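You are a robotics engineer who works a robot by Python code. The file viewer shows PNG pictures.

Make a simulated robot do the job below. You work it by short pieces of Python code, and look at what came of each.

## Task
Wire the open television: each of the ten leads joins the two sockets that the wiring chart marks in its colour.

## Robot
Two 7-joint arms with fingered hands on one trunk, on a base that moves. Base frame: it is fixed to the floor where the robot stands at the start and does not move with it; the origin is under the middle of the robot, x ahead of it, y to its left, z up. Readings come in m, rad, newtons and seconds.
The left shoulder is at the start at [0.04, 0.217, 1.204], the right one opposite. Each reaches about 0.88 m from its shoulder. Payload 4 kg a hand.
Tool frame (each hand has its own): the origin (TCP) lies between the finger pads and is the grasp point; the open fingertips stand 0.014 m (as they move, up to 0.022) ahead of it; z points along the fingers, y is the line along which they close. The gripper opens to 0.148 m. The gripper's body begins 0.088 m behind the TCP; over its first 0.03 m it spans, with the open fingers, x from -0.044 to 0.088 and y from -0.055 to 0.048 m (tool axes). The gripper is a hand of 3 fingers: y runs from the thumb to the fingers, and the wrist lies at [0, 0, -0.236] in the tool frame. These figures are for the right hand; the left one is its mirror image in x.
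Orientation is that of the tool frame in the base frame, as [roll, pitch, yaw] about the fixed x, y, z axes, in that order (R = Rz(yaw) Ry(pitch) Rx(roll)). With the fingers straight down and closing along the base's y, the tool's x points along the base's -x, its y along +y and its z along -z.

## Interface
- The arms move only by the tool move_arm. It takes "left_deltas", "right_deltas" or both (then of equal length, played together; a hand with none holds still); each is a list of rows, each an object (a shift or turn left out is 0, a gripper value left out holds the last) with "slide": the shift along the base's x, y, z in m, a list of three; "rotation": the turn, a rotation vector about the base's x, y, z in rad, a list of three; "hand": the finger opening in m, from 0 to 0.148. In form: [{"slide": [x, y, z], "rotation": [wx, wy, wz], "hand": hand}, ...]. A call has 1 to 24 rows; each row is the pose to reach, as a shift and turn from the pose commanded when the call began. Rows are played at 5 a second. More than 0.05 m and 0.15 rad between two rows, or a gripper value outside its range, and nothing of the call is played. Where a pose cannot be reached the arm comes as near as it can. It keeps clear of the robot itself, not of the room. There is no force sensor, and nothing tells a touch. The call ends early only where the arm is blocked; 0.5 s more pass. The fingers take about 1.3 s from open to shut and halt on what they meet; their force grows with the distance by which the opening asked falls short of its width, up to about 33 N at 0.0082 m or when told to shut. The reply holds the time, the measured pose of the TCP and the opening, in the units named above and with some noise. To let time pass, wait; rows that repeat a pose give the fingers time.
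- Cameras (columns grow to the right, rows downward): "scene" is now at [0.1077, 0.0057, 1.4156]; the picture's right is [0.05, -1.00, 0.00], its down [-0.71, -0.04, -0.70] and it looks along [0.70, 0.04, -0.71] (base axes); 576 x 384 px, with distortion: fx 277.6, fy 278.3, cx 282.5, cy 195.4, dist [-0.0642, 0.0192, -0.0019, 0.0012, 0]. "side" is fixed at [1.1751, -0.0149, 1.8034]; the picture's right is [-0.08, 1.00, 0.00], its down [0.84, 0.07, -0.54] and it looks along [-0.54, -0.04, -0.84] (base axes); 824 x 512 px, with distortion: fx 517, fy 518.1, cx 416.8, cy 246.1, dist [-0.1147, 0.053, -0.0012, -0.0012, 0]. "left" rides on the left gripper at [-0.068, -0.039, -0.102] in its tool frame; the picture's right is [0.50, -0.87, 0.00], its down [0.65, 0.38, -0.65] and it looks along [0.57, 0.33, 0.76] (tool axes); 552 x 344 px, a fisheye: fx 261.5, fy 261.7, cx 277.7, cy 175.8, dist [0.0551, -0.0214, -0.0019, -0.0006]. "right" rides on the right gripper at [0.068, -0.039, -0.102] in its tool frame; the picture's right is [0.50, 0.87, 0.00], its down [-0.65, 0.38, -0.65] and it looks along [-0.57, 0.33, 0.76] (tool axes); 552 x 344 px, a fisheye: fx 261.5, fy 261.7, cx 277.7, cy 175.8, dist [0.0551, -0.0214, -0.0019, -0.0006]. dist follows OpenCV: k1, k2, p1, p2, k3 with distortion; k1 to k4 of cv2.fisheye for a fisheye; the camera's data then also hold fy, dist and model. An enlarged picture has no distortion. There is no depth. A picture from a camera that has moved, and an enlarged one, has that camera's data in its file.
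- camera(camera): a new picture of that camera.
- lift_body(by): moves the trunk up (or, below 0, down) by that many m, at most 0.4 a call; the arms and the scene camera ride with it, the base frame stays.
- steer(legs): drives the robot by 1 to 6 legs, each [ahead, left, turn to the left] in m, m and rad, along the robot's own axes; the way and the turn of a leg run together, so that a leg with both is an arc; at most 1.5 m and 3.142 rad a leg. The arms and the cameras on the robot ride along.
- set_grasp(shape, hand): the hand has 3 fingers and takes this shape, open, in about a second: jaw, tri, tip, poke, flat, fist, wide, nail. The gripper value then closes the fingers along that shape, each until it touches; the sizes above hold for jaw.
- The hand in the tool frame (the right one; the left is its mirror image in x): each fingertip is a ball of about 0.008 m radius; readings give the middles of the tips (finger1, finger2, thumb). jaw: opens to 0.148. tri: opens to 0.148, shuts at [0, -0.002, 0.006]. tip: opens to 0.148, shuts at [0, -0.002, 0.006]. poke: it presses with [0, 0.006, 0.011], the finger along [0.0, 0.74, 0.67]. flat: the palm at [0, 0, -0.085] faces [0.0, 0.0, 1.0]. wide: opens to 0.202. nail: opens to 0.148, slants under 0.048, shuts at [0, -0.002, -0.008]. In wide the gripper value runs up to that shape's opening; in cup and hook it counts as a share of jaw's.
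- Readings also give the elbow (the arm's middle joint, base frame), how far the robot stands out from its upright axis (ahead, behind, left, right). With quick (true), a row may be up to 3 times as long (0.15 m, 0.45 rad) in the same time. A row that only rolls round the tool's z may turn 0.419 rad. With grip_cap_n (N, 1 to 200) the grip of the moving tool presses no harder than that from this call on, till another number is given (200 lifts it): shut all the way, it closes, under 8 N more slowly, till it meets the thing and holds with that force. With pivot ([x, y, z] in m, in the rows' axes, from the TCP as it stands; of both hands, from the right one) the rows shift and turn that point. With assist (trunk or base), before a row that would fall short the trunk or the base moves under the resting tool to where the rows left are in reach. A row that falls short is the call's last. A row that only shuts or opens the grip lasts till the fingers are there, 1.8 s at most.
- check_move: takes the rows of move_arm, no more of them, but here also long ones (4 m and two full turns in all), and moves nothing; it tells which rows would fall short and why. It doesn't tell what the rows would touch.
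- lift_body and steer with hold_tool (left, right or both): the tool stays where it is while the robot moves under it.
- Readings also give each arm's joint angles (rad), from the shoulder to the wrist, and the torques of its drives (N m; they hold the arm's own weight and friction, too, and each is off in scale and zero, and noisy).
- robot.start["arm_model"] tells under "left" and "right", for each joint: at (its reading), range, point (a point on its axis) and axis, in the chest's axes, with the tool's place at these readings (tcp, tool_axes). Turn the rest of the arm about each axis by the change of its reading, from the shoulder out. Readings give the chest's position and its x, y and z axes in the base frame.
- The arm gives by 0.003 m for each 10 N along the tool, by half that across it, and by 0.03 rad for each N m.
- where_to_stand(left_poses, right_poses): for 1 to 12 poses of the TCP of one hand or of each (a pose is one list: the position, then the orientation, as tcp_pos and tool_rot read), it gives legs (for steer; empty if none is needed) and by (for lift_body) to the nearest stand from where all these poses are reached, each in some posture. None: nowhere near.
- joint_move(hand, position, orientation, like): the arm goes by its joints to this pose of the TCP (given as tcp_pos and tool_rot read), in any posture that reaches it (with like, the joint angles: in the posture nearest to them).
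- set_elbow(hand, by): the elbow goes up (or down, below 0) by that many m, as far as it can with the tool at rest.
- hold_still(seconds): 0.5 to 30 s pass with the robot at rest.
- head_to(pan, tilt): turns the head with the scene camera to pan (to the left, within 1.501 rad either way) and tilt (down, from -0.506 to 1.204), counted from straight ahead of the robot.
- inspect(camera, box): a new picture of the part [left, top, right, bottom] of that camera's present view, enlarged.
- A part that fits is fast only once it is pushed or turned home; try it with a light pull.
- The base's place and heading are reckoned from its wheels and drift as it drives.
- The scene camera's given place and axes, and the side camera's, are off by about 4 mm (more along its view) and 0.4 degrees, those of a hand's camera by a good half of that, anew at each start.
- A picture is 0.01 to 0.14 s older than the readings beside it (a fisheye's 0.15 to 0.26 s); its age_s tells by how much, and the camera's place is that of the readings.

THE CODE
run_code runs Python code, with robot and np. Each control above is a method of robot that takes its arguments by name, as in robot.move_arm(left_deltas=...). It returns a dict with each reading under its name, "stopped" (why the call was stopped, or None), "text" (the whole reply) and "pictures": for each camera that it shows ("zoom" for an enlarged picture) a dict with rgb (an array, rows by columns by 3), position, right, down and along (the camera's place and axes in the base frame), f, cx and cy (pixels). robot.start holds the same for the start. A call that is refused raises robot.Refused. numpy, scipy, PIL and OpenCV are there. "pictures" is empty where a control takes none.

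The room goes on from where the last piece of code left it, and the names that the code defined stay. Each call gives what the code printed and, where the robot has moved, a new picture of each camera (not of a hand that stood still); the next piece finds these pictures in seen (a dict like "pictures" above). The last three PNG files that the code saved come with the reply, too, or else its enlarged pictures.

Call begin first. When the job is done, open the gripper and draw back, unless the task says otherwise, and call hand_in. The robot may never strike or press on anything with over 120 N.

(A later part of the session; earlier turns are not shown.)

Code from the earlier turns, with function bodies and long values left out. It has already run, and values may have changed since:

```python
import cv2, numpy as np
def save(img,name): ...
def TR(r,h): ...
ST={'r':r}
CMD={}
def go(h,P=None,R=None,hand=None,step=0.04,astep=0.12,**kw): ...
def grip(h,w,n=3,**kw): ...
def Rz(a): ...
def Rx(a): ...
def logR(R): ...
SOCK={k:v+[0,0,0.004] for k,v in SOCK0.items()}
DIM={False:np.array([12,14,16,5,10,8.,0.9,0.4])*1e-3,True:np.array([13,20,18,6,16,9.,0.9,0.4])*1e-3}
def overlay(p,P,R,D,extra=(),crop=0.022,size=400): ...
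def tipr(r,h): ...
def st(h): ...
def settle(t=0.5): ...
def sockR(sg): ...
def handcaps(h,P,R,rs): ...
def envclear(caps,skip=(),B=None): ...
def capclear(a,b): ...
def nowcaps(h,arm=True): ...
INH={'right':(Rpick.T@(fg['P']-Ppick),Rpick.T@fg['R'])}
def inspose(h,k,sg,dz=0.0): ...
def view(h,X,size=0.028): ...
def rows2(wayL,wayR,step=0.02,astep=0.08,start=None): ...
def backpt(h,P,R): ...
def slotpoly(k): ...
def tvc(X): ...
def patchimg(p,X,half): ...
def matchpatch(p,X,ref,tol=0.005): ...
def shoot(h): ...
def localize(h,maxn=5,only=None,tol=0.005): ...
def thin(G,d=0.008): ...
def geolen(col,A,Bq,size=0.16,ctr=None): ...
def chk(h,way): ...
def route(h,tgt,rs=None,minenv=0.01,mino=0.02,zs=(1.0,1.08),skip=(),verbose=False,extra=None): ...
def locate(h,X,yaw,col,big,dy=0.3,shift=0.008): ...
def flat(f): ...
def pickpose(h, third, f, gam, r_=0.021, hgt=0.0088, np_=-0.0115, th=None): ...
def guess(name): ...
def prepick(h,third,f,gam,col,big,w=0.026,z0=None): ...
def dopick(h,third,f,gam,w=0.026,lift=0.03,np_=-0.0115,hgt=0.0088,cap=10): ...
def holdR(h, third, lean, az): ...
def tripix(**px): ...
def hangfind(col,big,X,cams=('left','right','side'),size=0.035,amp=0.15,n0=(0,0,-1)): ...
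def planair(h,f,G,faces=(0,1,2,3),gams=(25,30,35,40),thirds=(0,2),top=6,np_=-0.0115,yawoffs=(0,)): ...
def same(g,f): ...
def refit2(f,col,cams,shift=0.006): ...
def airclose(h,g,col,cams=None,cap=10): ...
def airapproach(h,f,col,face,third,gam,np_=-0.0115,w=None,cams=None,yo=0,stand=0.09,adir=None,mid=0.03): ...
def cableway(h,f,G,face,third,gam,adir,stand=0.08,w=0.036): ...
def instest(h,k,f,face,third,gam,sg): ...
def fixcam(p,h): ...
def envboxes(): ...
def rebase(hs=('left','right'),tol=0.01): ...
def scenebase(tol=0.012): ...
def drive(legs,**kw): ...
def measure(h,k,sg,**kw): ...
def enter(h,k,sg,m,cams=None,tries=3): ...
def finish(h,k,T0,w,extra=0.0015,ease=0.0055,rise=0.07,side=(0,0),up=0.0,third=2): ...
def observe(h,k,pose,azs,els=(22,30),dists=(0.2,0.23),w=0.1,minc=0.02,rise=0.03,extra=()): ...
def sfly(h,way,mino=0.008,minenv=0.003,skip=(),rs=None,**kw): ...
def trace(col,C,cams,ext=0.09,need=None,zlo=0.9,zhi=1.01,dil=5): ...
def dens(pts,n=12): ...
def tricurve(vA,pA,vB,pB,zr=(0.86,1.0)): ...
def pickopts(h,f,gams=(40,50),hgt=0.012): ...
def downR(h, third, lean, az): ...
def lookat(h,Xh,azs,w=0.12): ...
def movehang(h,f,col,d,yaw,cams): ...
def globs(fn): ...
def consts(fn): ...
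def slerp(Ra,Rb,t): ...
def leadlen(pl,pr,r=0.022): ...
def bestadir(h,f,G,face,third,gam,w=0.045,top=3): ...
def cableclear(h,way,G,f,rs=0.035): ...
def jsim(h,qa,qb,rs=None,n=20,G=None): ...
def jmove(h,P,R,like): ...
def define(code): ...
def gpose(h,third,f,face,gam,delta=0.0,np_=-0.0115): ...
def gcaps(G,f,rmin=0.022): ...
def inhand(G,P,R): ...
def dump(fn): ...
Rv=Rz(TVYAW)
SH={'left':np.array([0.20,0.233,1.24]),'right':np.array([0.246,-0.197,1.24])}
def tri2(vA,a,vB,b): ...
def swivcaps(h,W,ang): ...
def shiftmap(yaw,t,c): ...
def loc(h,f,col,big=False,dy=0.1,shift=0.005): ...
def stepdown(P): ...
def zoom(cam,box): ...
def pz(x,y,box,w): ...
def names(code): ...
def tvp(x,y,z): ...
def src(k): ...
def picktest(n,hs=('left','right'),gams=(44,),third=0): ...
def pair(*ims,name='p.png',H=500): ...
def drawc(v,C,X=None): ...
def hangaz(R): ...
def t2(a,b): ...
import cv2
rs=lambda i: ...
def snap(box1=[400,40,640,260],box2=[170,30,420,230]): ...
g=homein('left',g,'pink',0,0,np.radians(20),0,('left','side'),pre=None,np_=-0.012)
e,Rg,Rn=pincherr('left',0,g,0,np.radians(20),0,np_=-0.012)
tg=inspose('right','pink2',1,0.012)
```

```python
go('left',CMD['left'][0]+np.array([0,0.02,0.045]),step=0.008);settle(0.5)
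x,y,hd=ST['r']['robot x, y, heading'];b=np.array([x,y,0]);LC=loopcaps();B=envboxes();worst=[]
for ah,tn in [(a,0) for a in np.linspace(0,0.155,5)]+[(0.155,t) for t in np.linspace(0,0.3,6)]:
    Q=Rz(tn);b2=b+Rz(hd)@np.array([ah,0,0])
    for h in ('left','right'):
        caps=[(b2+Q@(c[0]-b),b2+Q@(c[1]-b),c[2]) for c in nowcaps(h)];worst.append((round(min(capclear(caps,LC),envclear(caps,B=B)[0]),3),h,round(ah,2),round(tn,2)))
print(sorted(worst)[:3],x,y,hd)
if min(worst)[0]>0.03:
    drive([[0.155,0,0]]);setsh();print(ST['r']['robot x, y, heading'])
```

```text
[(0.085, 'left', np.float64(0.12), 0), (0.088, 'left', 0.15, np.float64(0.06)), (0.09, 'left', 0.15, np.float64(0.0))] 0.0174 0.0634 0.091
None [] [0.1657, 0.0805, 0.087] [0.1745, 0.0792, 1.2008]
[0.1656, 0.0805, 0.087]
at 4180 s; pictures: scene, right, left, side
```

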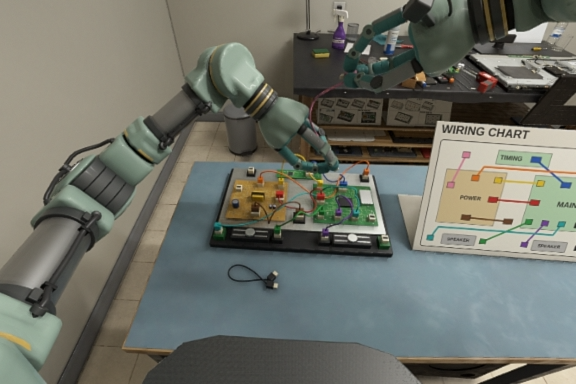

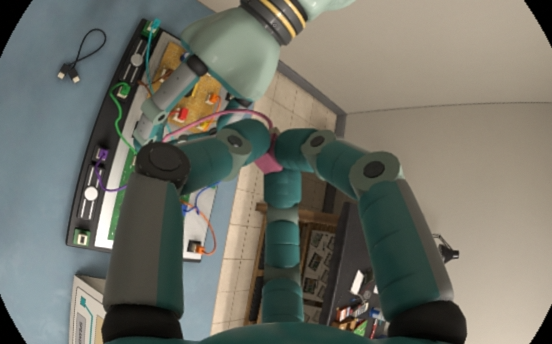

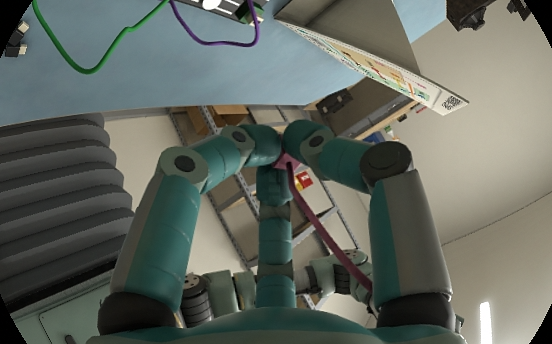

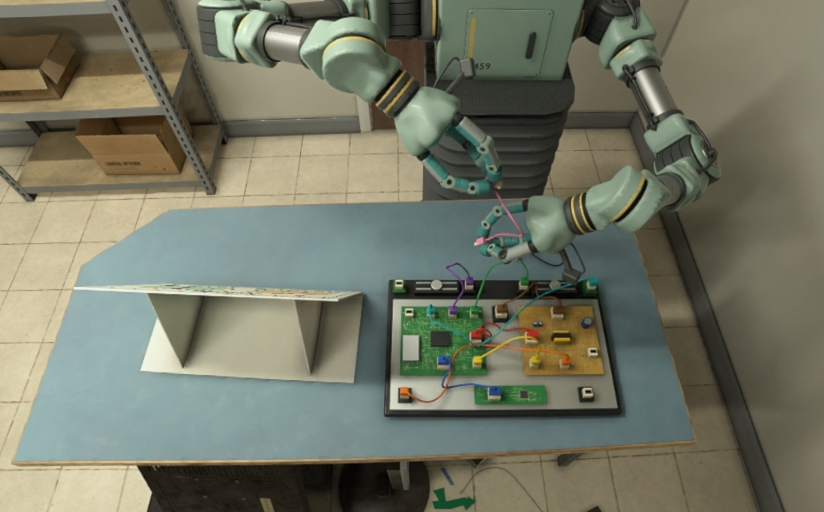

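```python
drive([[0,0,0.3]]);setsh();print(ST['r']['robot x, y, heading']);st('left');st('right')
rebase(hs=('right',),tol=0.02)
```

```text
None [] [0.1678, 0.0824, 0.393] [0.1714, 0.0829, 1.1993]
[0.1678, 0.0824, 0.393]
left tcp [0.6768, 0.2219, 1.0876] q [1.3, 0.311, -0.946, 1.454, -1.861, 1.669, 0.208] elbow [0.4079, 0.5084, 1.1208] w 0.0076 tips r [0.0061 0.0125 0.012 ]
right tcp [0.6894, 0.2026, 1.2589] q [2.077, 0.864, -1.653, 1.848, 2.328, -0.911, 1.155] elbow [0.5955, -0.2561, 1.3239] w 0.0103 tips r [0.0049 0.0131 0.0155]
right [] -1 [0. 0. 0. 0. 0. 0.]
no fix
at 4183 s; pictures: scene, right, left, side
```

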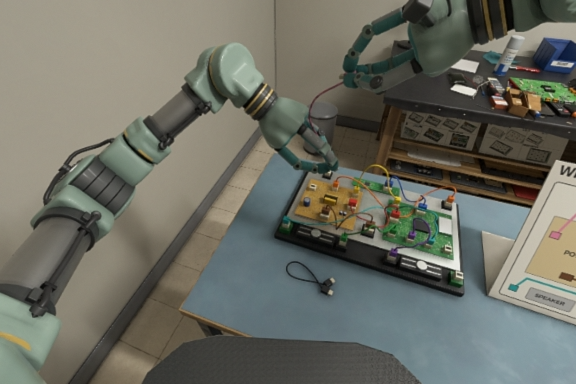

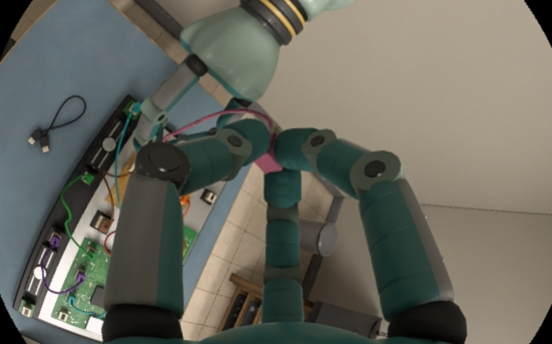

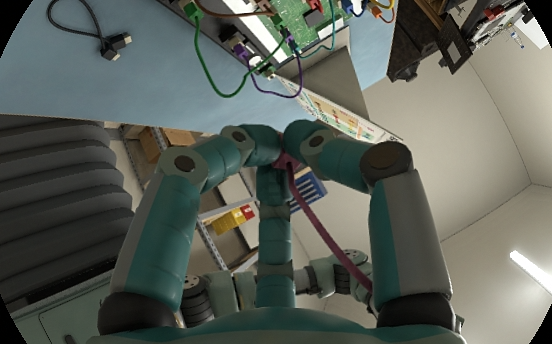

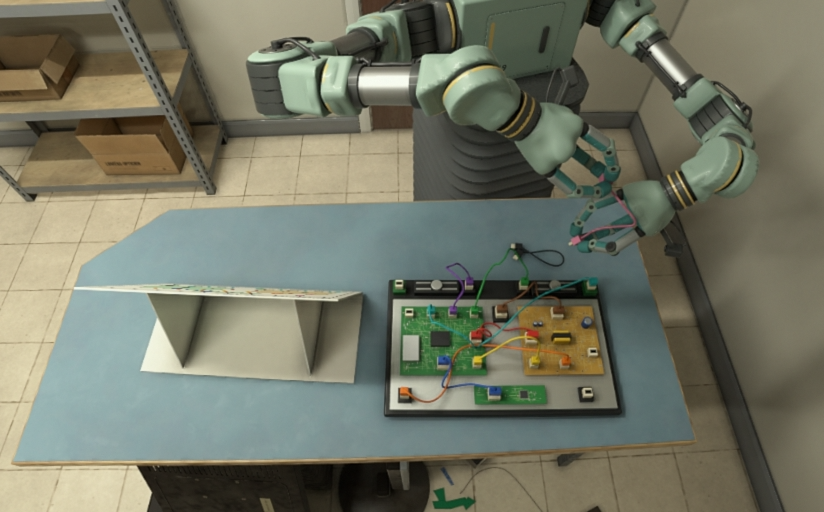

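```python
ims=[]
for k in ('pink2','pink1','black2'):
    v=view('scene',SOCK[k],0.04);ims.append(overlay(v,SOCK[k]+np.array([0,0,0.5]),sockR(1),DIM[False],extra=[(slotpoly(k),(0,255,0))],size=450))
save(np.hstack(ims),'p.png')
tg=inspose('right','pink2',1,0.012)
out=holdscan('left','pink2',tg,N=150000,azr=(60,170),dr=(0.06,0.15),zr=(0.93,1.02),lar=(110,230),lnr=(0.3,1.3),Lmax=0.24,thmax=2.2)
res=eyepick('left',out,tg,minvis=0.002)
```

```text
{'reach': 48588, 'L': 34531, 'fov': 56103, 'own': 6991, 'other': 3052, 'env pink1': 1} 734
[232. 252. 935.] [ 0.94 -0.17 -0.28] L 0.199 th 97 own 0.0060 vis 0.0059 el 16 dist 0.22 caz 113 loops 0.088 oth 0.022
[193. 226. 944.] [ 0.63 -0.61 -0.48] L 0.212 th 107 own 0.0032 vis 0.0066 el 13 dist 0.22 caz 113 loops 0.095 oth 0.024
[245. 260. 933.] [ 0.71 -0.33 -0.62] L 0.204 th 83 own 0.0078 vis 0.0046 el 20 dist 0.24 caz 101 loops 0.119 oth 0.023
[190. 219. 942.] [ 0.68 -0.59 -0.43] L 0.212 th 110 own 0.0054 vis 0.0073 el 10 dist 0.21 caz 118 loops 0.088 oth 0.021
[224. 264. 939.] [ 0.89  0.07 -0.45] L 0.203 th 97 own 0.0045 vis 0.0042 el 24 dist 0.23 caz 119 loops 0.095 oth 0.025
[242. 253. 943.] [ 0.84 -0.37 -0.41] L 0.200 th 88 own 0.0071 vis 0.0046 el 20 dist 0.23 caz 102 loops 0.110 oth 0.021
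[232. 267. 933.] [ 0.9  -0.29 -0.32] L 0.220 th 95 own 0.0051 vis 0.0066 el 12 dist 0.24 caz 109 loops 0.117 oth 0.037
[161. 217. 935.] [ 0.48 -0.62 -0.61] L 0.219 th 124 own 0.0060 vis 0.0062 el 15 dist 0.22 caz 117 loops 0.083 oth 0.032
0 [172. 209. 939.] [ 0.56 -0.76 -0.33] L 0.222 own 0.0228 vis 0.0071 el 11 dist 0.20 caz 110 loops 0.077 oth 0.028 [ 1.1  0.1 -0.7  0.6 -1.6  1.3 -0.7] arms 0.174
1 [154. 210. 952.] [ 0.38 -0.69 -0.61] L 0.223 own 0.0213 vis 0.0047 el 21 dist 0.21 caz 113 loops 0.082 oth 0.029 [ 1.3  0.1 -0.9  0.6 -1.8  1.5 -0.4] arms 0.135
2 [163. 215. 955.] [ 0.61 -0.73 -0.3 ] L 0.238 own 0.0286 vis 0.0069 el 12 dist 0.21 caz 116 loops 0.088 oth 0.030 [ 1.   0.2 -0.6  0.8 -1.7  1.2 -0.4] arms 0.183
3 [161. 217. 935.] [ 0.48 -0.62 -0.61] L 0.219 own 0.0060 vis 0.0062 el 15 dist 0.22 caz 117 loops 0.083 oth 0.032 [ 1.2  0.2 -0.9  0.8 -1.9  1.3 -0.1] arms 0.136
4 [266. 238. 959.] [ 0.79 -0.32 -0.52] L 0.232 own 0.0021 vis 0.0052 el 19 dist 0.20 caz 108 loops 0.129 oth 0.027 [ 1.2 -0.  -0.7  0.6 -2.2  0.9  0.6] arms 0.087
5 [237. 247. 954.] [ 0.76 -0.44 -0.48] L 0.238 own 0.0010 vis 0.0067 el 13 dist 0.21 caz 113 loops 0.130 oth 0.025 [ 1.1  0.1 -0.7  0.7 -2.   1.   0.5] arms 0.131
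6 [171. 223. 945.] [ 0.5  -0.67 -0.55] L 0.222 own 0.0095 vis 0.0074 el 11 dist 0.22 caz 123 loops 0.094 oth 0.025 [ 1.2  0.1 -0.8  0.7 -1.9  1.3  0.3] arms 0.151
7 [176. 230. 940.] [ 0.72 -0.54 -0.44] L 0.227 own 0.0027 vis 0.0069 el 12 dist 0.23 caz 118 loops 0.093 oth 0.038 [ 1.   0.2 -0.7  1.1 -2.   1.   0.1] arms 0.161
167 candidates
at 4183 s; pictures: p.png
```

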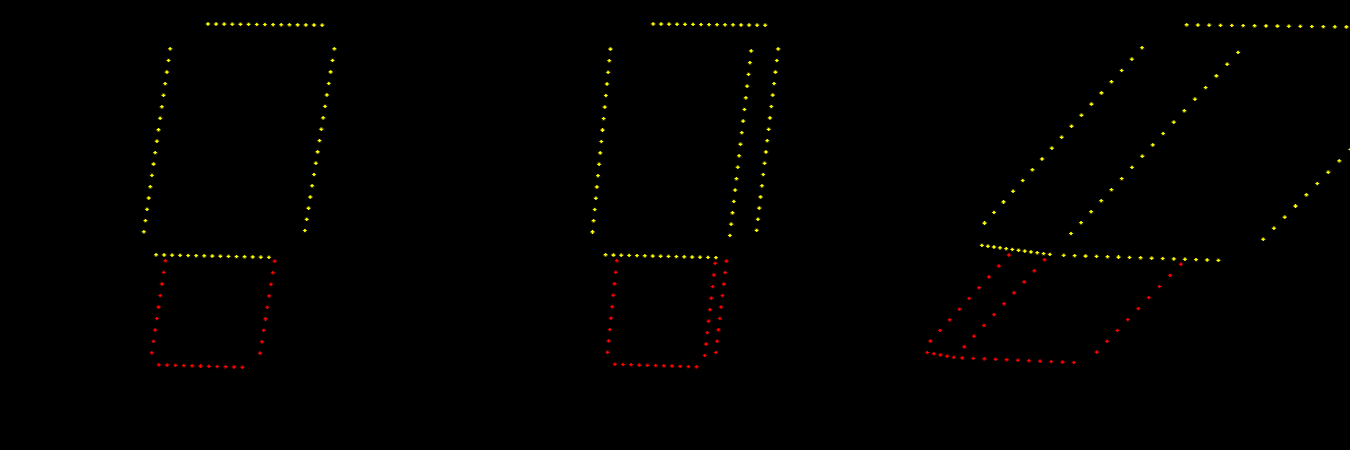

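```python
o2=[d for d in out if d['th']<108 and d['L']<0.228 and d['oth']>0.028 and d['own']>0.002 and d['el']>11]
res=eyepick('left',o2,tg,minvis=0.002)
for d in res: print(round(d['th']),end=' ')
```

```text
0 [232. 267. 933.] [ 0.9  -0.29 -0.32] L 0.220 own 0.0051 vis 0.0066 el 12 dist 0.24 caz 109 loops 0.117 oth 0.037 [ 0.9  0.2 -0.7  0.9 -2.1  0.6  0. ] arms 0.151
1 [208. 260. 932.] [ 0.7  -0.29 -0.66] L 0.218 own 0.0041 vis 0.0054 el 18 dist 0.24 caz 113 loops 0.115 oth 0.033 [ 1.1  0.2 -0.9  0.9 -2.3  1.   0.5] arms 0.109
2 [243. 272. 936.] [ 0.75 -0.39 -0.54] L 0.217 own 0.0039 vis 0.0050 el 19 dist 0.25 caz 100 loops 0.131 oth 0.040 [ 1.2  0.1 -0.8  0.5 -2.   0.9 -0.4] arms 0.141
3 [242. 263. 963.] [ 0.84 -0.41 -0.34] L 0.216 own 0.0043 vis 0.0038 el 23 dist 0.25 caz 101 loops 0.127 oth 0.029 [ 1.1  0.1 -0.7  0.8 -1.9  0.8 -0.5] arms 0.152
4 [205. 274. 931.] [ 0.74 -0.37 -0.56] L 0.225 own 0.0041 vis 0.0030 el 26 dist 0.26 caz 105 loops 0.129 oth 0.065 [ 1.1  0.2 -0.9  0.9 -2.1  0.9 -0.5] arms 0.149
5 [202. 290. 932.] [ 0.52 -0.15 -0.84] L 0.228 own 0.0078 vis 0.0027 el 27 dist 0.27 caz 105 loops 0.134 oth 0.063 [ 1.3  0.1 -1.1  0.7 -2.3  1.3 -0. ] arms 0.086
6 [253. 284. 963.] [ 0.84 -0.17 -0.51] L 0.221 own 0.0051 vis 0.0023 el 29 dist 0.27 caz 102 loops 0.137 oth 0.040 [ 1.1  0.2 -0.9  0.9 -2.4  0.8  0.1] arms 0.106
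7 [235. 282. 938.] [ 0.86 -0.35 -0.37] L 0.220 own 0.0038 vis 0.0022 el 29 dist 0.26 caz 102 loops 0.142 oth 0.069 [ 1.   0.2 -0.8  0.8 -1.8  0.6 -1. ] arms 0.165
17 candidates
95 99 86 87 108 99 81 99
at 4183 s; pictures: none, as the robot has not moved
```

```python
d=res[1];EYE=(d['P'],d['R']);TG={'left':EYE,'right':tg}
W=plan_pair(TG,Lmax=0.24,lift=0.07,final=0.045)
for h in W: print(h,[tvc(w[0]).round().tolist() for w in W[h]])
rows=rows2(W['left'],W['right'],step=0.03,astep=0.25)
for r in rows[::2]+rows[-1:]: print([(r[h][1]@gapdir(h,0)).round(1).tolist() for h in ('left','right')],((r['right'][0]-r['left'][0])*1000).round(),round(leadlen(r['left'],r['right']),3),np.round(leadlen2(r['left'],r['right']),3))
print({k:v for k,v in ev(rows).items()})
```

```text
rolls {'left': -16, 'right': -108} {'left': False, 'right': False}
cost 0.05 {'hands': 0.033, 'L': np.float64(0.235), 'th': 131, 'loops': 0.046, 'left': 0.55, 'right': 0.48, 'arms': 0.033} 21
left [[65.0, 155.0, 1066.0], [112.0, 190.0, 1045.0], [160.0, 225.0, 1023.0], [208.0, 260.0, 1002.0], [208.0, 260.0, 977.0]]
right [[75.0, 112.0, 1193.0], [121.0, 124.0, 1126.0], [167.0, 136.0, 1060.0], [214.0, 149.0, 993.0], [214.0, 149.0, 968.0]]
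[[0.5, -0.5, 0.7], [0.1, -0.6, -0.8]] [ 13. -27. 156.] 0.174 [0.217 1.199]
[[0.5, -0.5, 0.7], [0.4, -0.7, -0.6]] [ 13. -42. 126.] 0.165 [0.217 1.619]
[[0.6, -0.4, 0.7], [0.6, -0.7, -0.3]] [ 13. -57.  96.] 0.167 [0.226 2.02 ]
[[0.6, -0.4, 0.7], [0.8, -0.6, -0.1]] [ 13. -73.  66.] 0.16 [0.235 2.277]
[[0.6, -0.3, 0.7], [0.9, -0.4, 0.2]] [ 13. -88.  36.] 0.14 [0.232 2.237]
[[0.6, -0.3, 0.7], [1.0, -0.1, 0.3]] [  14. -103.    6.] 0.136 [0.221 1.927]
[[0.6, -0.3, 0.8], [0.9, 0.1, 0.3]] [  14. -110.   -9.] 0.139 [0.218 1.728]
[[0.6, -0.3, 0.8], [0.9, 0.1, 0.3]] [  14. -110.   -9.] 0.139 [0.218 1.728]
{'env': (0.0519, 'plug_orange1'), 'hands': 0.0332, 'dist': 0.146, 'arm': (0.1571, 'table'), 'body': 0.308, 'ikleft': True, 'qleft': array([ 1.2 ,  0.21, -0.93,  1.  , -2.31,  1.12,  0.5 ]), 'ikright': True, 'qright': array([ 1.61,  0.08, -1.75,  0.71,  1.92, -1.53, -0.66]), 'L': 0.235, 'th': 132, 'loops': 0.046}
at 4183 s; pictures: none, as the robot has not moved
```

```python
best=[]
for dx in (0.0,0.03,0.05):
  for adv in (0,0.15,0.3):
    for dy in (0,0.02):
      W2={'left':list(W['left']),'right':[]}
      for i,(P,R) in enumerate(W['right']):
        if i<3:
            t=(0.25,0.5,0.75)[i];s=(0.9,1,0.7)[i];W2['right'].append((P+Rv@np.array([-dx*s,dy*s,0]),rotpath(CMD['right'][1],tg[1],min(1,t+adv*s),False)))
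        else: W2['right'].append((P,R))
      e=ev(rows2(W2['left'],W2['right'],step=0.03,astep=0.25));print(dx,adv,dy,e['hands'],e['L'],e['th'],e['loops'],e['ikright'],e['arm'])
      best.append((e['th']+1000*max(0,0.028-e['hands'])*5+1000*max(0,e['L']-0.235),W2))
best.sort(key=lambda x:x[0]);W=best[0][1];print(best[0][0])
```

```text
0.0 0 0 0.0332 0.235 132 0.046 True (0.1571, 'table')
0.0 0 0.02 0.021 0.221 132 0.046 True (0.1571, 'table')
0.0 0.15 0 0.0332 0.232 128 0.046 True (0.1572, 'table')
0.0 0.15 0.02 0.0192 0.218 128 0.046 True (0.1572, 'table')
0.0 0.3 0 0.0332 0.235 124 0.046 True (0.1571, 'table')
0.0 0.3 0.02 0.0199 0.223 124 0.046 True (0.1571, 'table')
0.03 0 0 0.0298 0.225 120 0.046 True (0.1572, 'table')
0.03 0 0.02 0.0147 0.218 119 0.046 True (0.1572, 'table')
0.03 0.15 0 0.0329 0.224 115 0.046 True (0.1571, 'table')
0.03 0.15 0.02 0.0173 0.218 113 0.046 True (0.1571, 'table')
0.03 0.3 0 0.0299 0.23 110 0.046 True (0.1572, 'table')
0.03 0.3 0.02 0.0168 0.22 108 0.046 True (0.1572, 'table')
0.05 0 0 0.0316 0.224 112 0.046 True (0.1571, 'table')
0.05 0 0.02 0.015 0.218 110 0.046 True (0.1571, 'table')
0.05 0.15 0 0.0299 0.226 106 0.046 True (0.1572, 'table')
0.05 0.15 0.02 0.0154 0.218 104 0.046 True (0.1572, 'table')
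0.05 0.3 0 0.0237 0.23 101 0.046 True (0.1571, 'table')
0.05 0.3 0.02 0.012 0.22 99 0.046 True (0.1571, 'table')
106
at 4183 s; pictures: none, as the robot has not moved
```

```python
ims=[]
for sl in (slice(0,2),slice(2,4)):
    ok=run2([{h:W[h][sl] for h in W}],step=0.008,astep=0.06);ims.append(snap([500,200,760,440],[230,70,440,260]))
    if not ok: break
save(np.vstack(ims),'p.png')
rebase(hs=('right',),tol=0.02)
```

```text
{'env': (0.124, 'cap'), 'hands': 0.0338, 'dist': 0.156, 'arm': (0.1886, 'table'), 'body': 0.268, 'ikleft': True, 'ikright': True, 'L': 0.226, 'th': 104, 'loops': 0.125}
left tcp [0.7651, 0.2994, 1.0428] q [1.285, 0.326, -0.979, 1.319, -2.075, 1.452, 0.367] elbow [0.4046, 0.5139, 1.1197] w 0.0076 tips r [0.0061 0.0125 0.012 ]
right tcp [0.7278, 0.232, 1.1256] q [1.984, 0.525, -1.733, 1.71, 2.059, -1.403, 0.429] elbow [0.6262, -0.1304, 1.3282] w 0.0103 tips r [0.0049 0.0131 0.0155]
{'env': (0.0746, 'plug_orange1'), 'hands': 0.0302, 'dist': 0.107, 'arm': (0.1718, 'table'), 'body': 0.277, 'ikleft': True, 'ikright': True, 'L': 0.219, 'th': 106, 'loops': 0.065}
left tcp [0.8557, 0.3752, 0.9995] q [1.244, 0.244, -0.97, 1.066, -2.304, 1.159, 0.553] elbow [0.4169, 0.4892, 1.1035] w 0.0071 tips r [0.0061 0.0125 0.012 ]
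right tcp [0.8702, 0.2653, 0.9938] q [1.655, 0.117, -1.716, 0.803, 1.929, -1.588, -0.602] elbow [0.6295, 0.0214, 1.2265] w 0.0103 tips r [0.0049 0.0137 0.0155]
right [(177, 150), (100, 150), (120, 175)] 0.006 [ 2.38    3.8353  0.0298 -1.9252 -3.217   3.4158]
map shift [-2.7354 -3.3364  0.    ] -3.4134758400796437
at 4197 s; pictures: scene, right, left, side, p.png
```

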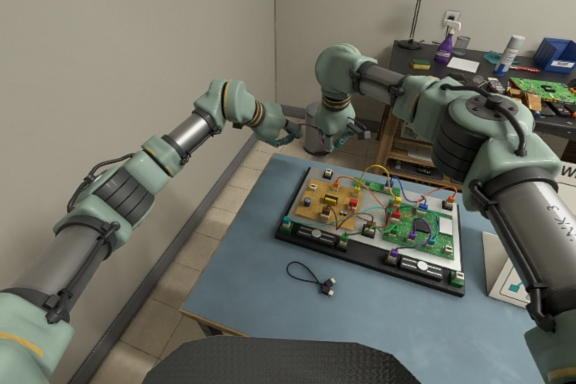

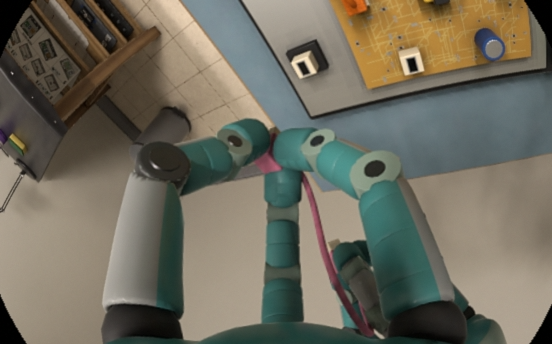

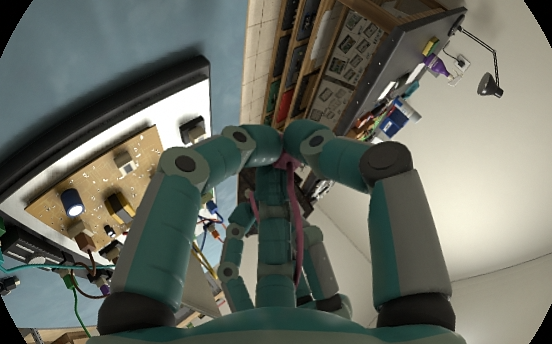

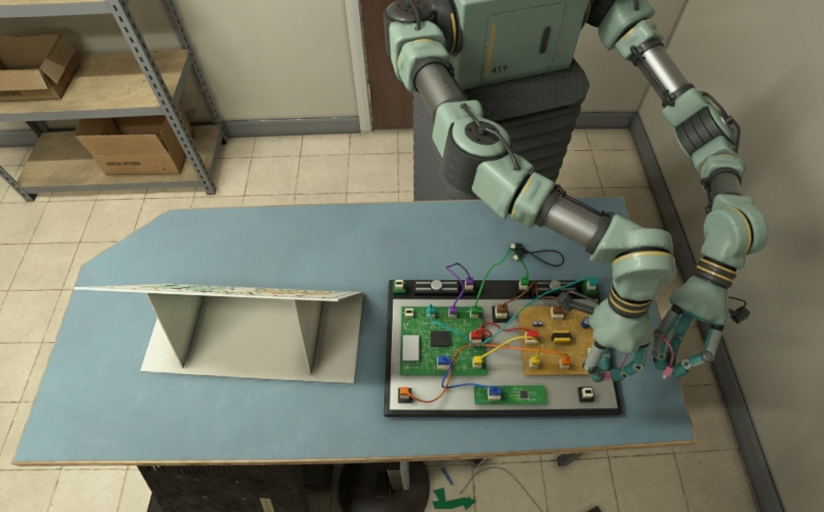

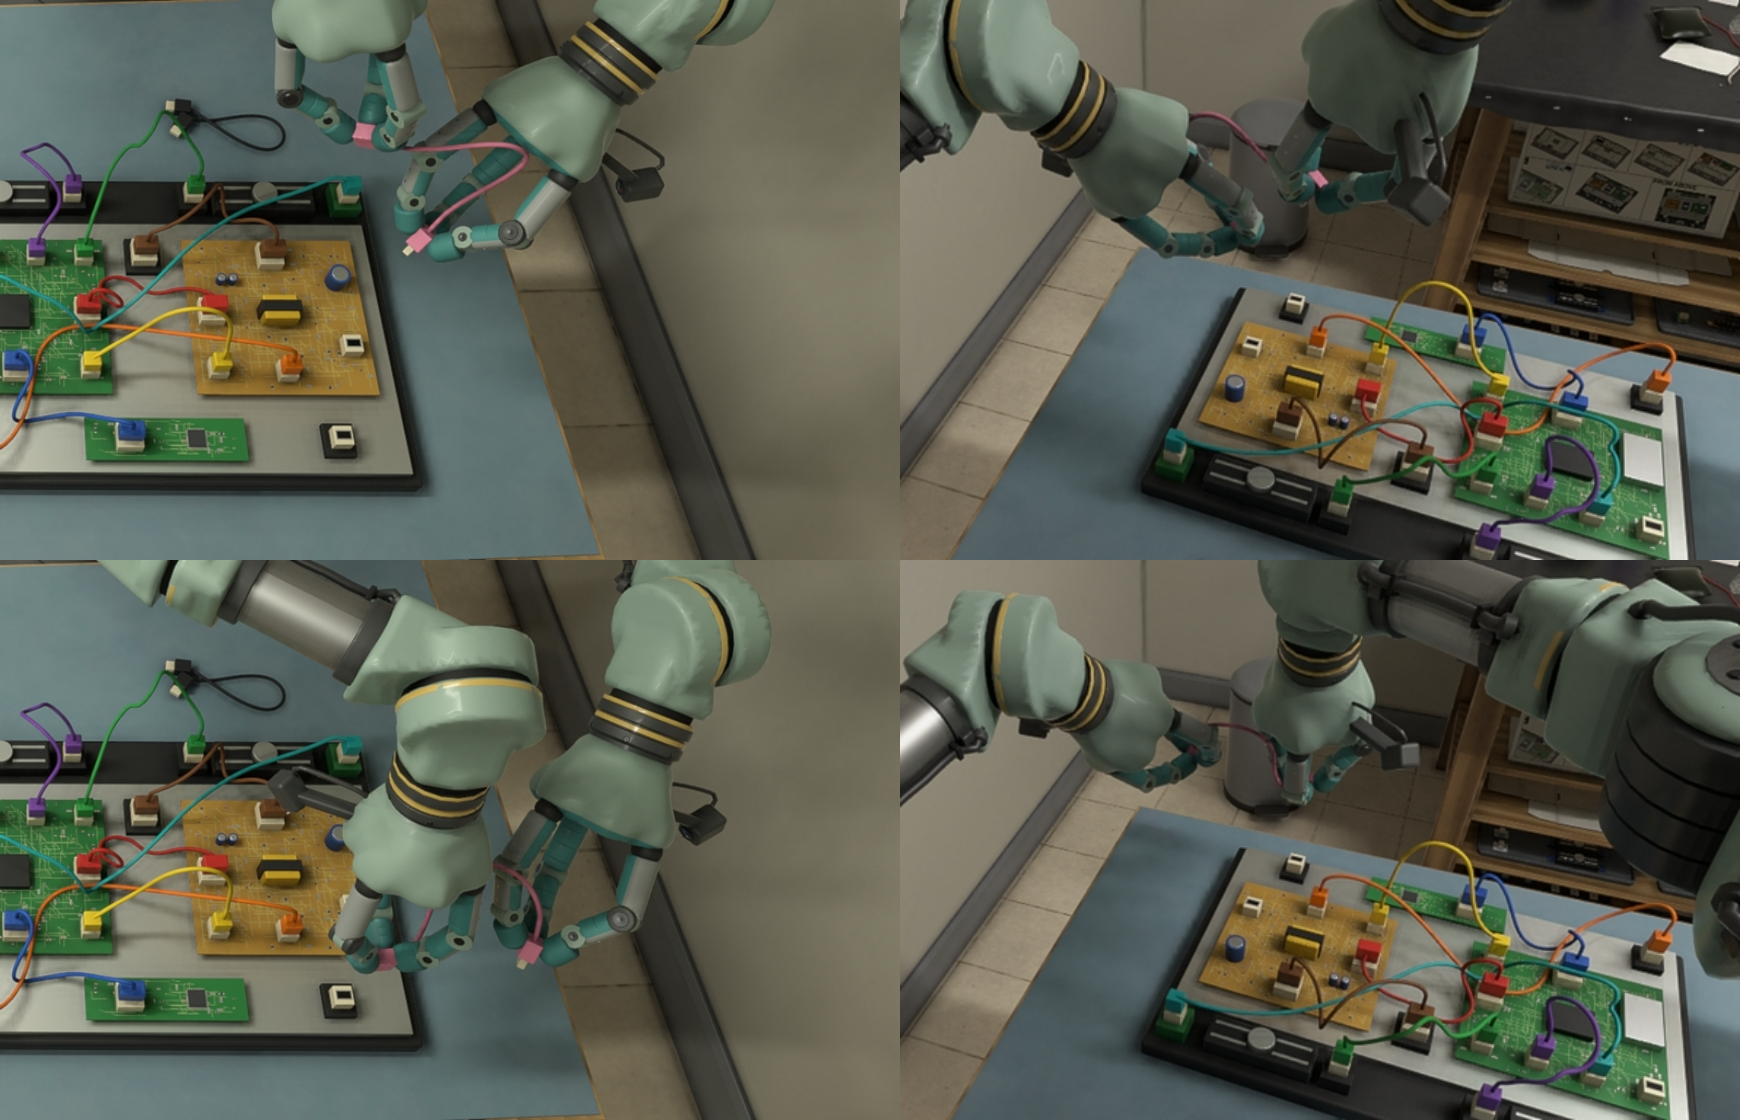

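```python
rebase(hs=('right',),tol=0.015)
Pp=CMD['right'][0]+CMD['right'][1]@INH['right'][0]
ims=[cv2.resize(np.array(view(c,Pp+np.array([0,0,0.012]),r)['rgb']),(620,620)) for c,r in (('right',0.035),('left',0.04),('side',0.04))]
ims=[np.array(zrgb('right',[240,110,340,230])),np.array(zrgb('left',[215,165,300,250])),np.array(zrgb('side',[580,340,680,395]))]
pair(*ims,H=520)
```

```text
right ['pink1', 'pink2', (100, 150), (177, 150), (120, 175)] 0.053 [-0.0275  0.7533  0.0653 -7.0919 -0.5851  1.2877]
map shift [-0.0309  0.0771  0.    ] -1.8388323618961617
at 4197 s; pictures: p.png
```

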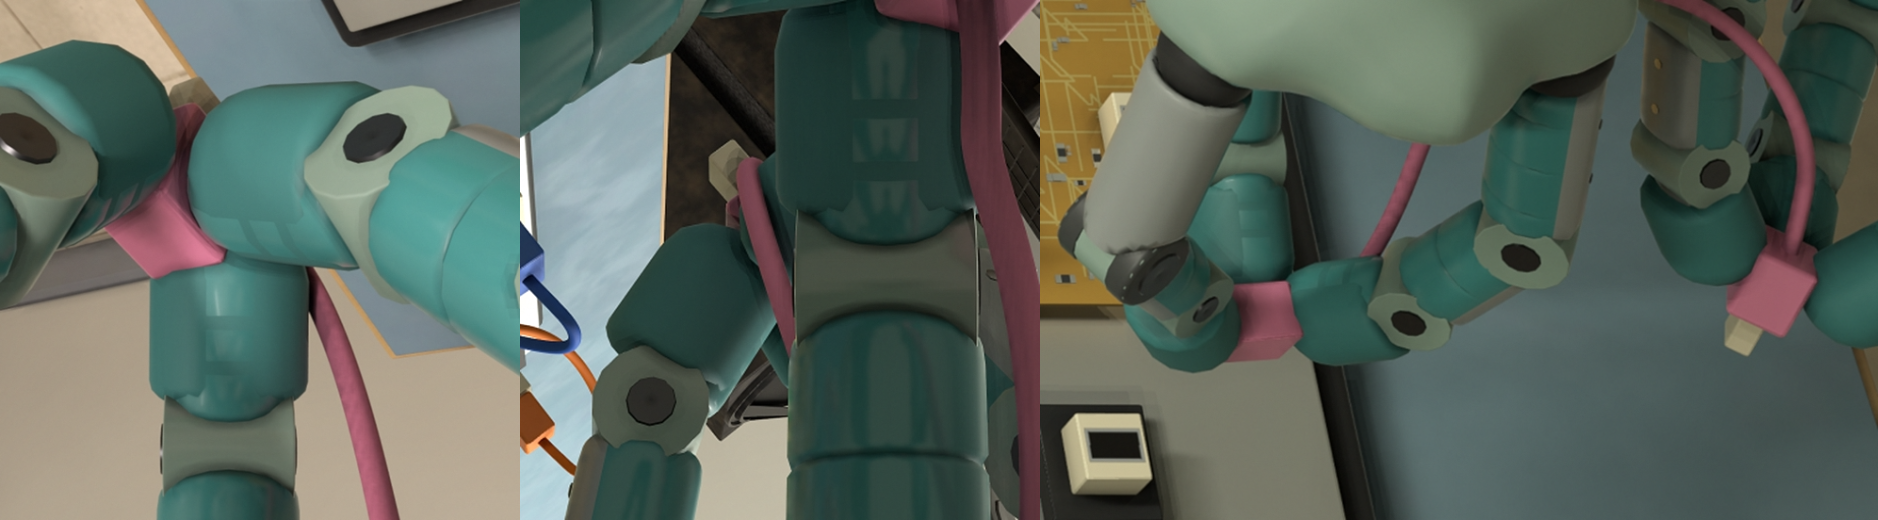

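```python
tg=inspose('right','pink2',1,0.012)
out=holdscan('left','pink2',tg,N=250000,azr=(30,100),dr=(0.07,0.15),zr=(0.95,1.05),lar=(130,215),lnr=(0.6,1.45),Lmax=0.235,thmax=1.7,elmax=42)
b0=backpt('right',*tg)
for d in out:
    gp=d['P']+d['R']@gapdir('left',0)*0.035-0.03*d['R'][:,2];v=Rv.T@(gp-b0);d['gaz']=np.degrees(np.arctan2(v[1],v[0]));d['gel']=np.degrees(np.arcsin(v[2]/np.linalg.norm(v)))
o2=[d for d in out if d['gaz']<72 and d['gel']>28 and d['oth']>0.022]
print(len(o2));res=eyepick('left',o2,tg,minvis=0.001)
for d in res: print(round(d['gaz']),round(d['gel']),(d['R']@gapdir('left',0)).round(1))
```

```text
{'reach': 126235, 'fov': 107751, 'L': 13343, 'own': 1933, 'other': 364} 374
[245. 257. 951.] [ 0.87 -0.44 -0.22] L 0.205 th 91 own 0.0032 vis 0.0043 el 21 dist 0.24 caz 100 loops 0.117 oth 0.028
[238. 249. 950.] [ 0.89 -0.42 -0.2 ] L 0.201 th 95 own 0.0072 vis 0.0046 el 20 dist 0.23 caz 103 loops 0.106 oth 0.021
[240. 264. 950.] [ 0.94 -0.12 -0.32] L 0.202 th 91 own 0.0046 vis 0.0037 el 24 dist 0.24 caz 110 loops 0.104 oth 0.025
[234. 265. 961.] [ 0.95 -0.27 -0.13] L 0.213 th 96 own 0.0055 vis 0.0041 el 22 dist 0.25 caz 109 loops 0.111 oth 0.031
[224. 272. 954.] [ 0.96 -0.   -0.28] L 0.217 th 97 own 0.0060 vis 0.0047 el 22 dist 0.24 caz 118 loops 0.086 oth 0.032
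[225. 260. 953.] [ 0.77 -0.49 -0.41] L 0.218 th 95 own 0.0017 vis 0.0044 el 21 dist 0.25 caz 102 loops 0.124 oth 0.033
[243. 272. 960.] [ 0.92 -0.37 -0.13] L 0.221 th 91 own 0.0072 vis 0.0047 el 20 dist 0.25 caz 103 loops 0.127 oth 0.038
[244. 279. 950.] [ 0.93 -0.29 -0.22] L 0.222 th 91 own 0.0022 vis 0.0048 el 20 dist 0.26 caz 104 loops 0.129 oth 0.045
0
0 candidates
at 4197 s; pictures: none, as the robot has not moved
```

```python
Rr=tg[1];rad=np.radians
def LR(lean,az,roll=0): return holdR('left',0,rad(lean),rad(az))@Rz(rad(roll))
print((LR(50,110,30)@gapdir('left',0)).round(2),(LR(50,110,-30)@gapdir('left',0)).round(2))
for ro in (30,-30):
  K=[((150,235,1025),LR(50,140),(150,130,1090)),
   ((80,190,1030),LR(52,115),(85,135,1190)),
   ((70,165,1030),LR(55,105,ro/2),(60,140,1225)),
   ((70,160,1030),LR(55,100,ro),(0,140,1205)),
   ((70,160,1040),LR(55,95,ro),(-45,135,1140)),
   ((70,160,1075),LR(55,90,ro),(-50,130,1070)),
   ((70,165,1110),LR(55,90,ro),(-50,130,1050))]
  WA={'left':[(tvp(*k[0]),k[1]) for k in K],'right':[(tvp(*k[2]),Rr) for k in K]}
  e=ev(rows2(WA['left'],WA['right'],step=0.02,astep=0.2));print(ro,e)
  for l,r in zip(WA['left'],WA['right']): print(round(leadlen(l,r),3),round(np.linalg.norm(backpt('left',*l)-backpt('right',*r)),3),round(capclear(handcaps('left',*l,tipr(ST['r'],'left')),handcaps('right',*r,tipr(ST['r'],'right'))),3),end=' | ')
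  print()
```

```text
[-0.28 -0.69  0.66] [ 0.66 -0.35  0.66]
30 {'env': (0.0879, 'plug_orange1'), 'hands': 0.0376, 'dist': 0.191, 'arm': (0.1712, 'table'), 'body': 0.164, 'ikleft': True, 'qleft': array([ 1.52,  0.16, -1.15,  0.72, -1.62,  1.97, -1.44]), 'ikright': True, 'qright': array([ 2.02,  0.26, -1.85,  1.99,  2.09, -1.64,  0.4 ]), 'L': 0.299, 'th': 114, 'loops': 0.078}
0.154 0.115 0.064 | 0.222 0.163 0.102 | 0.258 0.191 0.107 | 0.238 0.181 0.097 | 0.18 0.141 0.085 | 0.135 0.109 0.049 | 0.155 0.127 0.058 | 
-30 {'env': (0.0879, 'plug_orange1'), 'hands': 0.0376, 'dist': 0.191, 'arm': (0.1712, 'table'), 'body': 0.164, 'ikleft': True, 'qleft': array([ 1.51,  0.16, -1.11,  0.72, -1.66,  1.98, -0.39]), 'ikright': True, 'qright': array([ 2.02,  0.26, -1.85,  1.99,  2.09, -1.64,  0.4 ]), 'L': 0.296, 'th': 122, 'loops': 0.078}
0.154 0.115 0.064 | 0.222 0.163 0.102 | 0.258 0.191 0.107 | 0.238 0.183 0.097 | 0.186 0.146 0.075 | 0.148 0.116 0.066 | 0.17 0.133 0.079 |
at 4197 s; pictures: none, as the robot has not moved
```

```python
ro=30
K=[((150,235,1025),LR(50,140),(150,130,1090)),
   ((80,190,1030),LR(52,115),(85,135,1185)),
   ((70,165,1030),LR(52,105,ro/2),(55,140,1220)),
   ((70,160,1030),LR(55,100,ro),(0,140,1200)),
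   ((70,160,1040),LR(55,95,ro),(-45,135,1140)),
   ((70,160,1075),LR(55,90,ro),(-50,130,1070)),
   ((70,165,1110),LR(55,90,ro),(-50,130,1050))]
WA={'left':[(tvp(*k[0]),k[1]) for k in K],'right':[(tvp(*k[2]),Rr) for k in K]}
def snap2():
    ims=[cv2.resize(np.array(view('side',(CMD['right'][0]+CMD['left'][0])/2,0.13)['rgb']),(600,600)),cv2.resize(np.array(view('scene',(CMD['right'][0]+CMD['left'][0])/2,0.13)['rgb']),(600,600)),cv2.resize(np.array(zrgb('right',[170,90,370,290])),(600,600))]
    return np.hstack(ims)
ims=[]
for sl in (slice(0,2),slice(2,4)):
    ok=run2([{h:WA[h][sl] for h in WA}],step=0.007,astep=0.06);ims.append(snap2())
    if not ok: break
save(np.vstack(ims),'p.png')
```

```text
{'env': (0.0802, 'plug_orange1'), 'hands': 0.0343, 'dist': 0.158, 'arm': (0.171, 'table'), 'body': 0.341, 'ikleft': True, 'ikright': True, 'L': 0.269, 'th': 114, 'loops': 0.071}
left tcp [0.7314, 0.2942, 1.0284] q [1.218, 0.372, -0.951, 1.29, -1.84, 1.485, -0.176] elbow [0.385, 0.5219, 1.0969] w 0.0071 tips r [0.0061 0.0125 0.012 ]
right tcp [0.739, 0.2396, 1.1843] q [2.11, 0.257, -1.777, 1.358, 2.365, -1.869, -0.127] elbow [0.6018, -0.0433, 1.381] w 0.0103 tips r [0.0049 0.0137 0.0155]
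{'env': (0.1048, 'cap'), 'hands': 0.0923, 'dist': 0.187, 'arm': (0.1726, 'table'), 'body': 0.28, 'ikleft': True, 'ikright': True, 'L': 0.292, 'th': 114, 'loops': 0.096}
left tcp [0.7235, 0.2636, 1.0295] q [1.286, 0.274, -1.037, 1.065, -1.677, 1.639, -1.082] elbow [0.4134, 0.4959, 1.1129] w 0.0071 tips r [0.0061 0.0125 0.012 ]
right tcp [0.6536, 0.2393, 1.2012] q [2.241, 0.253, -1.785, 1.613, 2.463, -1.834, 0.089] elbow [0.5755, -0.053, 1.4208] w 0.0103 tips r [0.0049 0.0137 0.0155]
at 4211 s; pictures: scene, right, left, side, p.png
```

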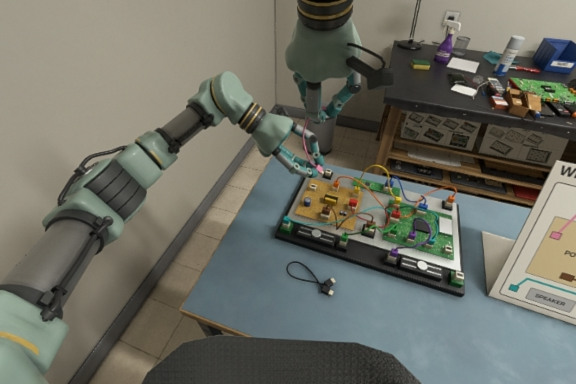

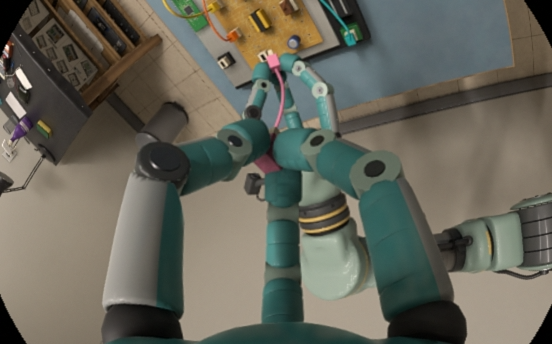

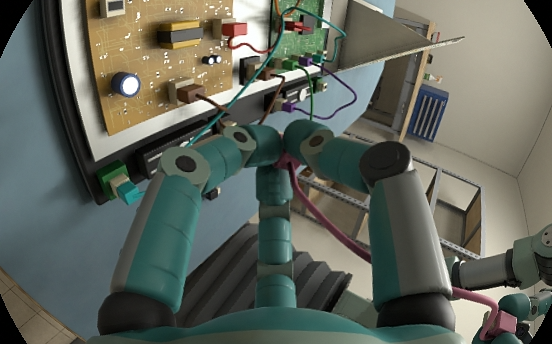

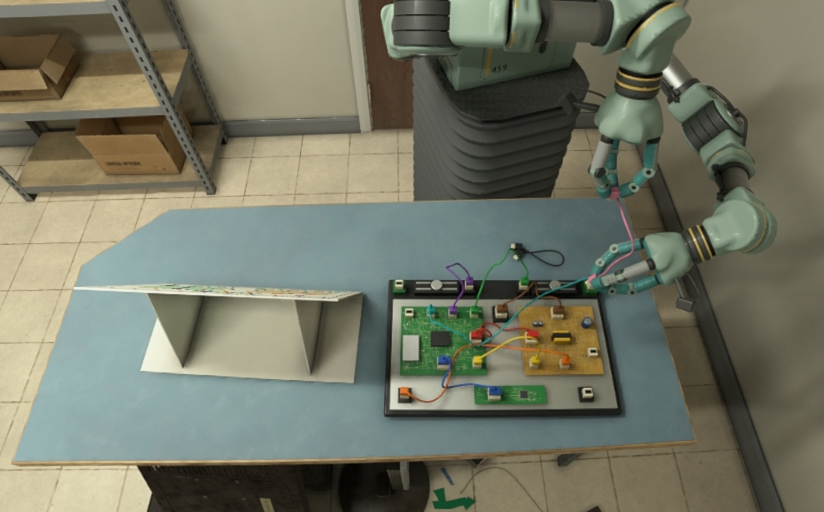

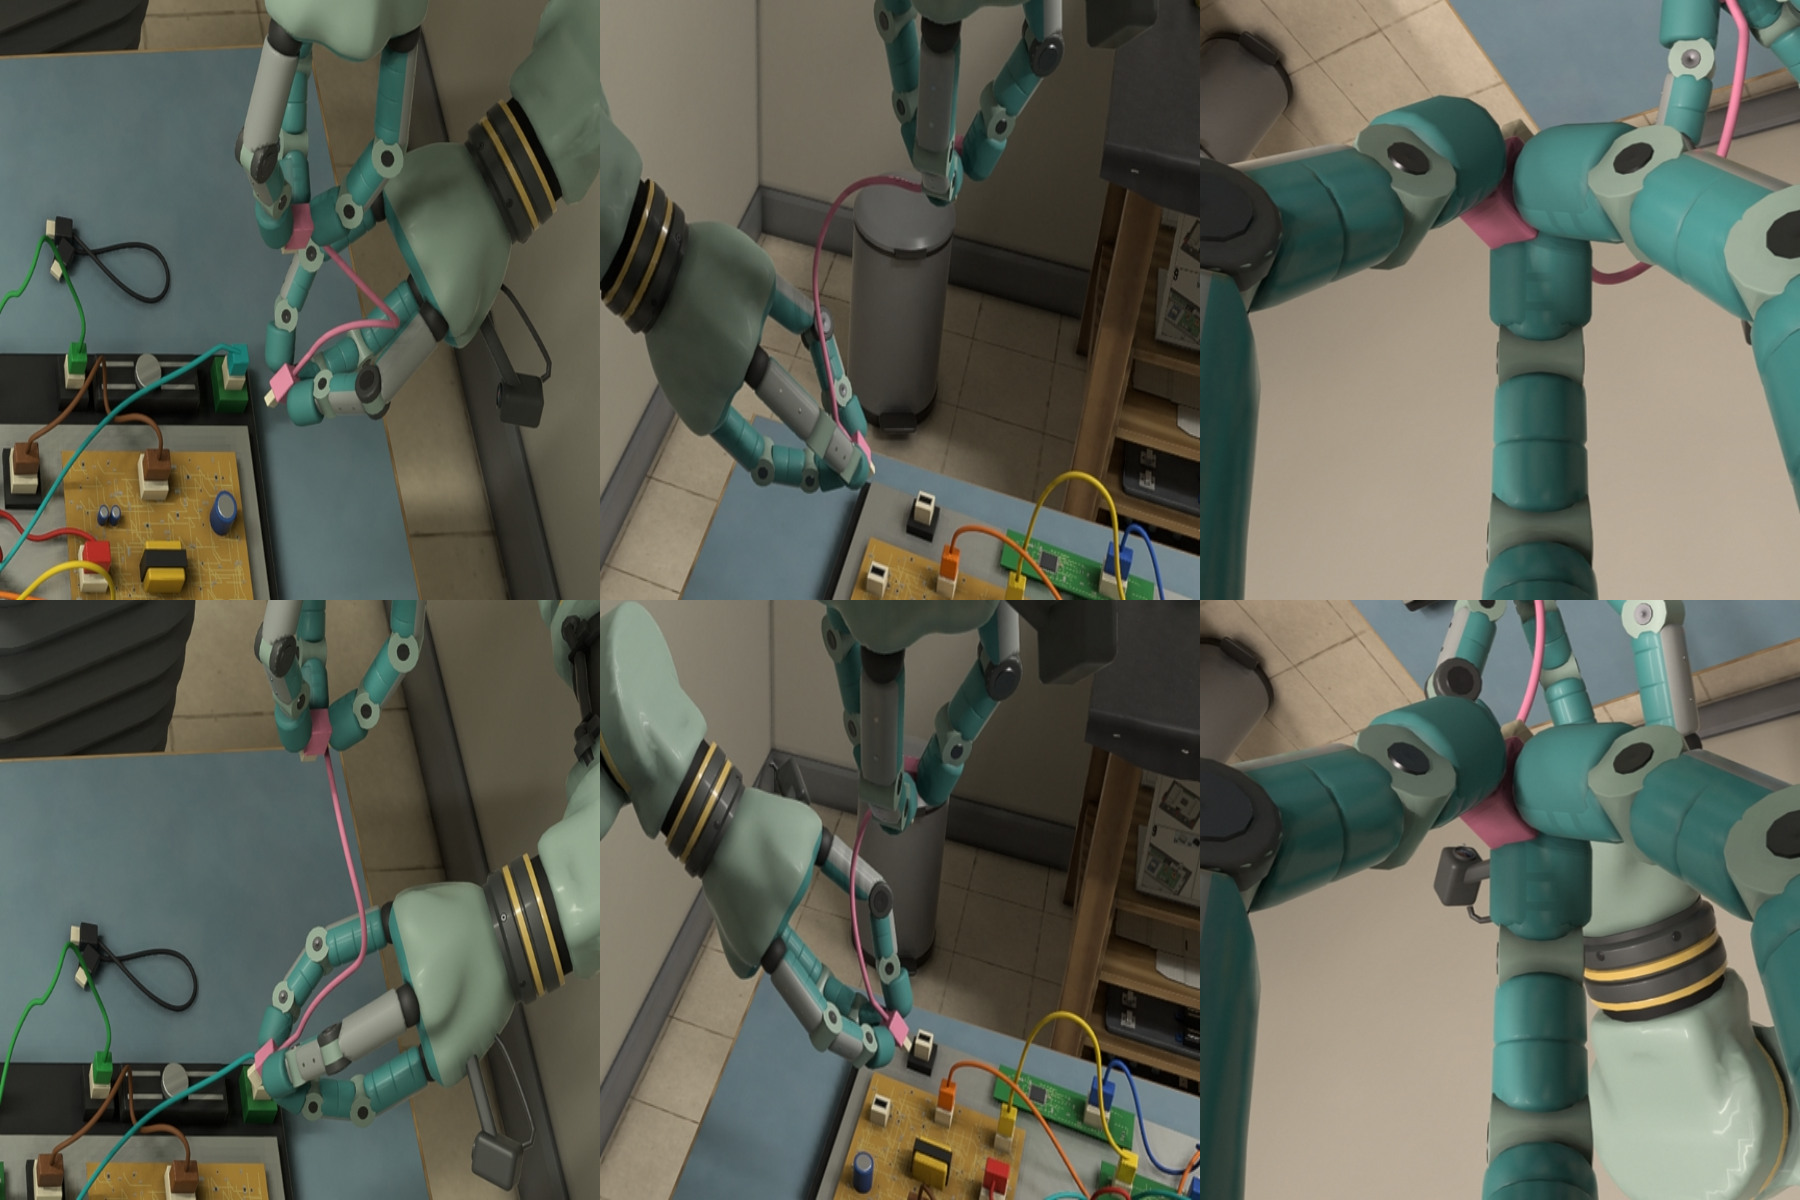

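```python
Ry=Rz(rad(50))@Rr
WB={'left':[CMD['left'],(tvp(70,160,1040),LR(55,95,30)),(tvp(70,160,1075),LR(55,90,30))],'right':[(tvp(-10,140,1192),Ry),(tvp(-45,135,1140),Ry),(tvp(-50,130,1070),Ry)]}
ims=[]
for sl in (slice(0,2),slice(2,3)):
    ok=run2([{h:WB[h][sl] for h in WB}],step=0.006,astep=0.06);ims.append(snap2())
    if not ok: break
save(np.vstack(ims),'p.png')
```

```text
Traceback (most recent call last):
  File "code600", line 5, in <module>
    ok=run2([{h:WB[h][sl] for h in WB}],step=0.006,astep=0.06);ims.append(snap2())
TypeError: 'numpy.ndarray' object is not callable
at 4211 s; pictures: none, as the robot has not moved
```

```python
RyawR=Ry.copy()
def Ry(a):
    c,s=np.cos(a),np.sin(a);return np.array([[c,0,s],[0,1,0],[-s,0,c]])
print(Rz(0.1),Rx(0.1));print(np.abs(TR(ST['r'],'right')[1]-CMD['right'][1]).max(),np.abs(TR(ST['r'],'left')[1]-CMD['left'][1]).max())
```

```text
[[ 0.995  -0.0998  0.    ]
 [ 0.0998  0.995   0.    ]
 [ 0.      0.      1.    ]] [[ 1.      0.      0.    ]
 [ 0.      0.995  -0.0998]
 [ 0.      0.0998  0.995 ]]
0.001966800437778693 0.003938396605363409
at 4211 s; pictures: none, as the robot has not moved
```

```python
ims=[]
for sl in (slice(0,2),slice(2,3)):
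    ok=run2([{h:WB[h][sl] for h in WB}],step=0.006,astep=0.06);ims.append(snap2())
    if not ok: break
save(np.vstack(ims),'p.png')
```

```text
{'env': (0.1049, 'plug_brown1'), 'hands': 0.0869, 'dist': 0.176, 'arm': (0.1857, 'table'), 'body': 0.234, 'ikleft': True, 'ikright': True, 'L': 0.268, 'th': 94, 'loops': 0.096}
left tcp [0.7232, 0.2631, 1.039] q [1.346, 0.229, -1.08, 0.932, -1.649, 1.751, -1.253] elbow [0.4254, 0.4846, 1.1357] w 0.0059 tips r [0.0061 0.0125 0.0132]
right tcp [0.6094, 0.2312, 1.1411] q [1.934, 0.438, -1.478, 1.929, 2.264, -1.785, -0.571] elbow [0.6317, -0.104, 1.323] w 0.0103 tips r [0.0049 0.0137 0.0155]
{'env': (0.1173, 'plug_brown1'), 'hands': 0.0548, 'dist': 0.138, 'arm': (0.1628, 'chart'), 'body': 0.204, 'ikleft': True, 'ikright': True, 'L': 0.213, 'th': 70, 'loops': 0.107}
left tcp [0.7226, 0.2648, 1.0723] q [1.445, 0.182, -1.131, 0.794, -1.628, 1.897, -1.405] elbow [0.4414, 0.4703, 1.1676] w 0.0059 tips r [0.0061 0.0125 0.0132]
right tcp [0.6056, 0.226, 1.0706] q [1.796, 0.461, -1.522, 2.049, 2.07, -1.717, -0.513] elbow [0.642, -0.1041, 1.2782] w 0.0103 tips r [0.0049 0.0137 0.0155]
at 4222 s; pictures: scene, right, left, side, p.png
```

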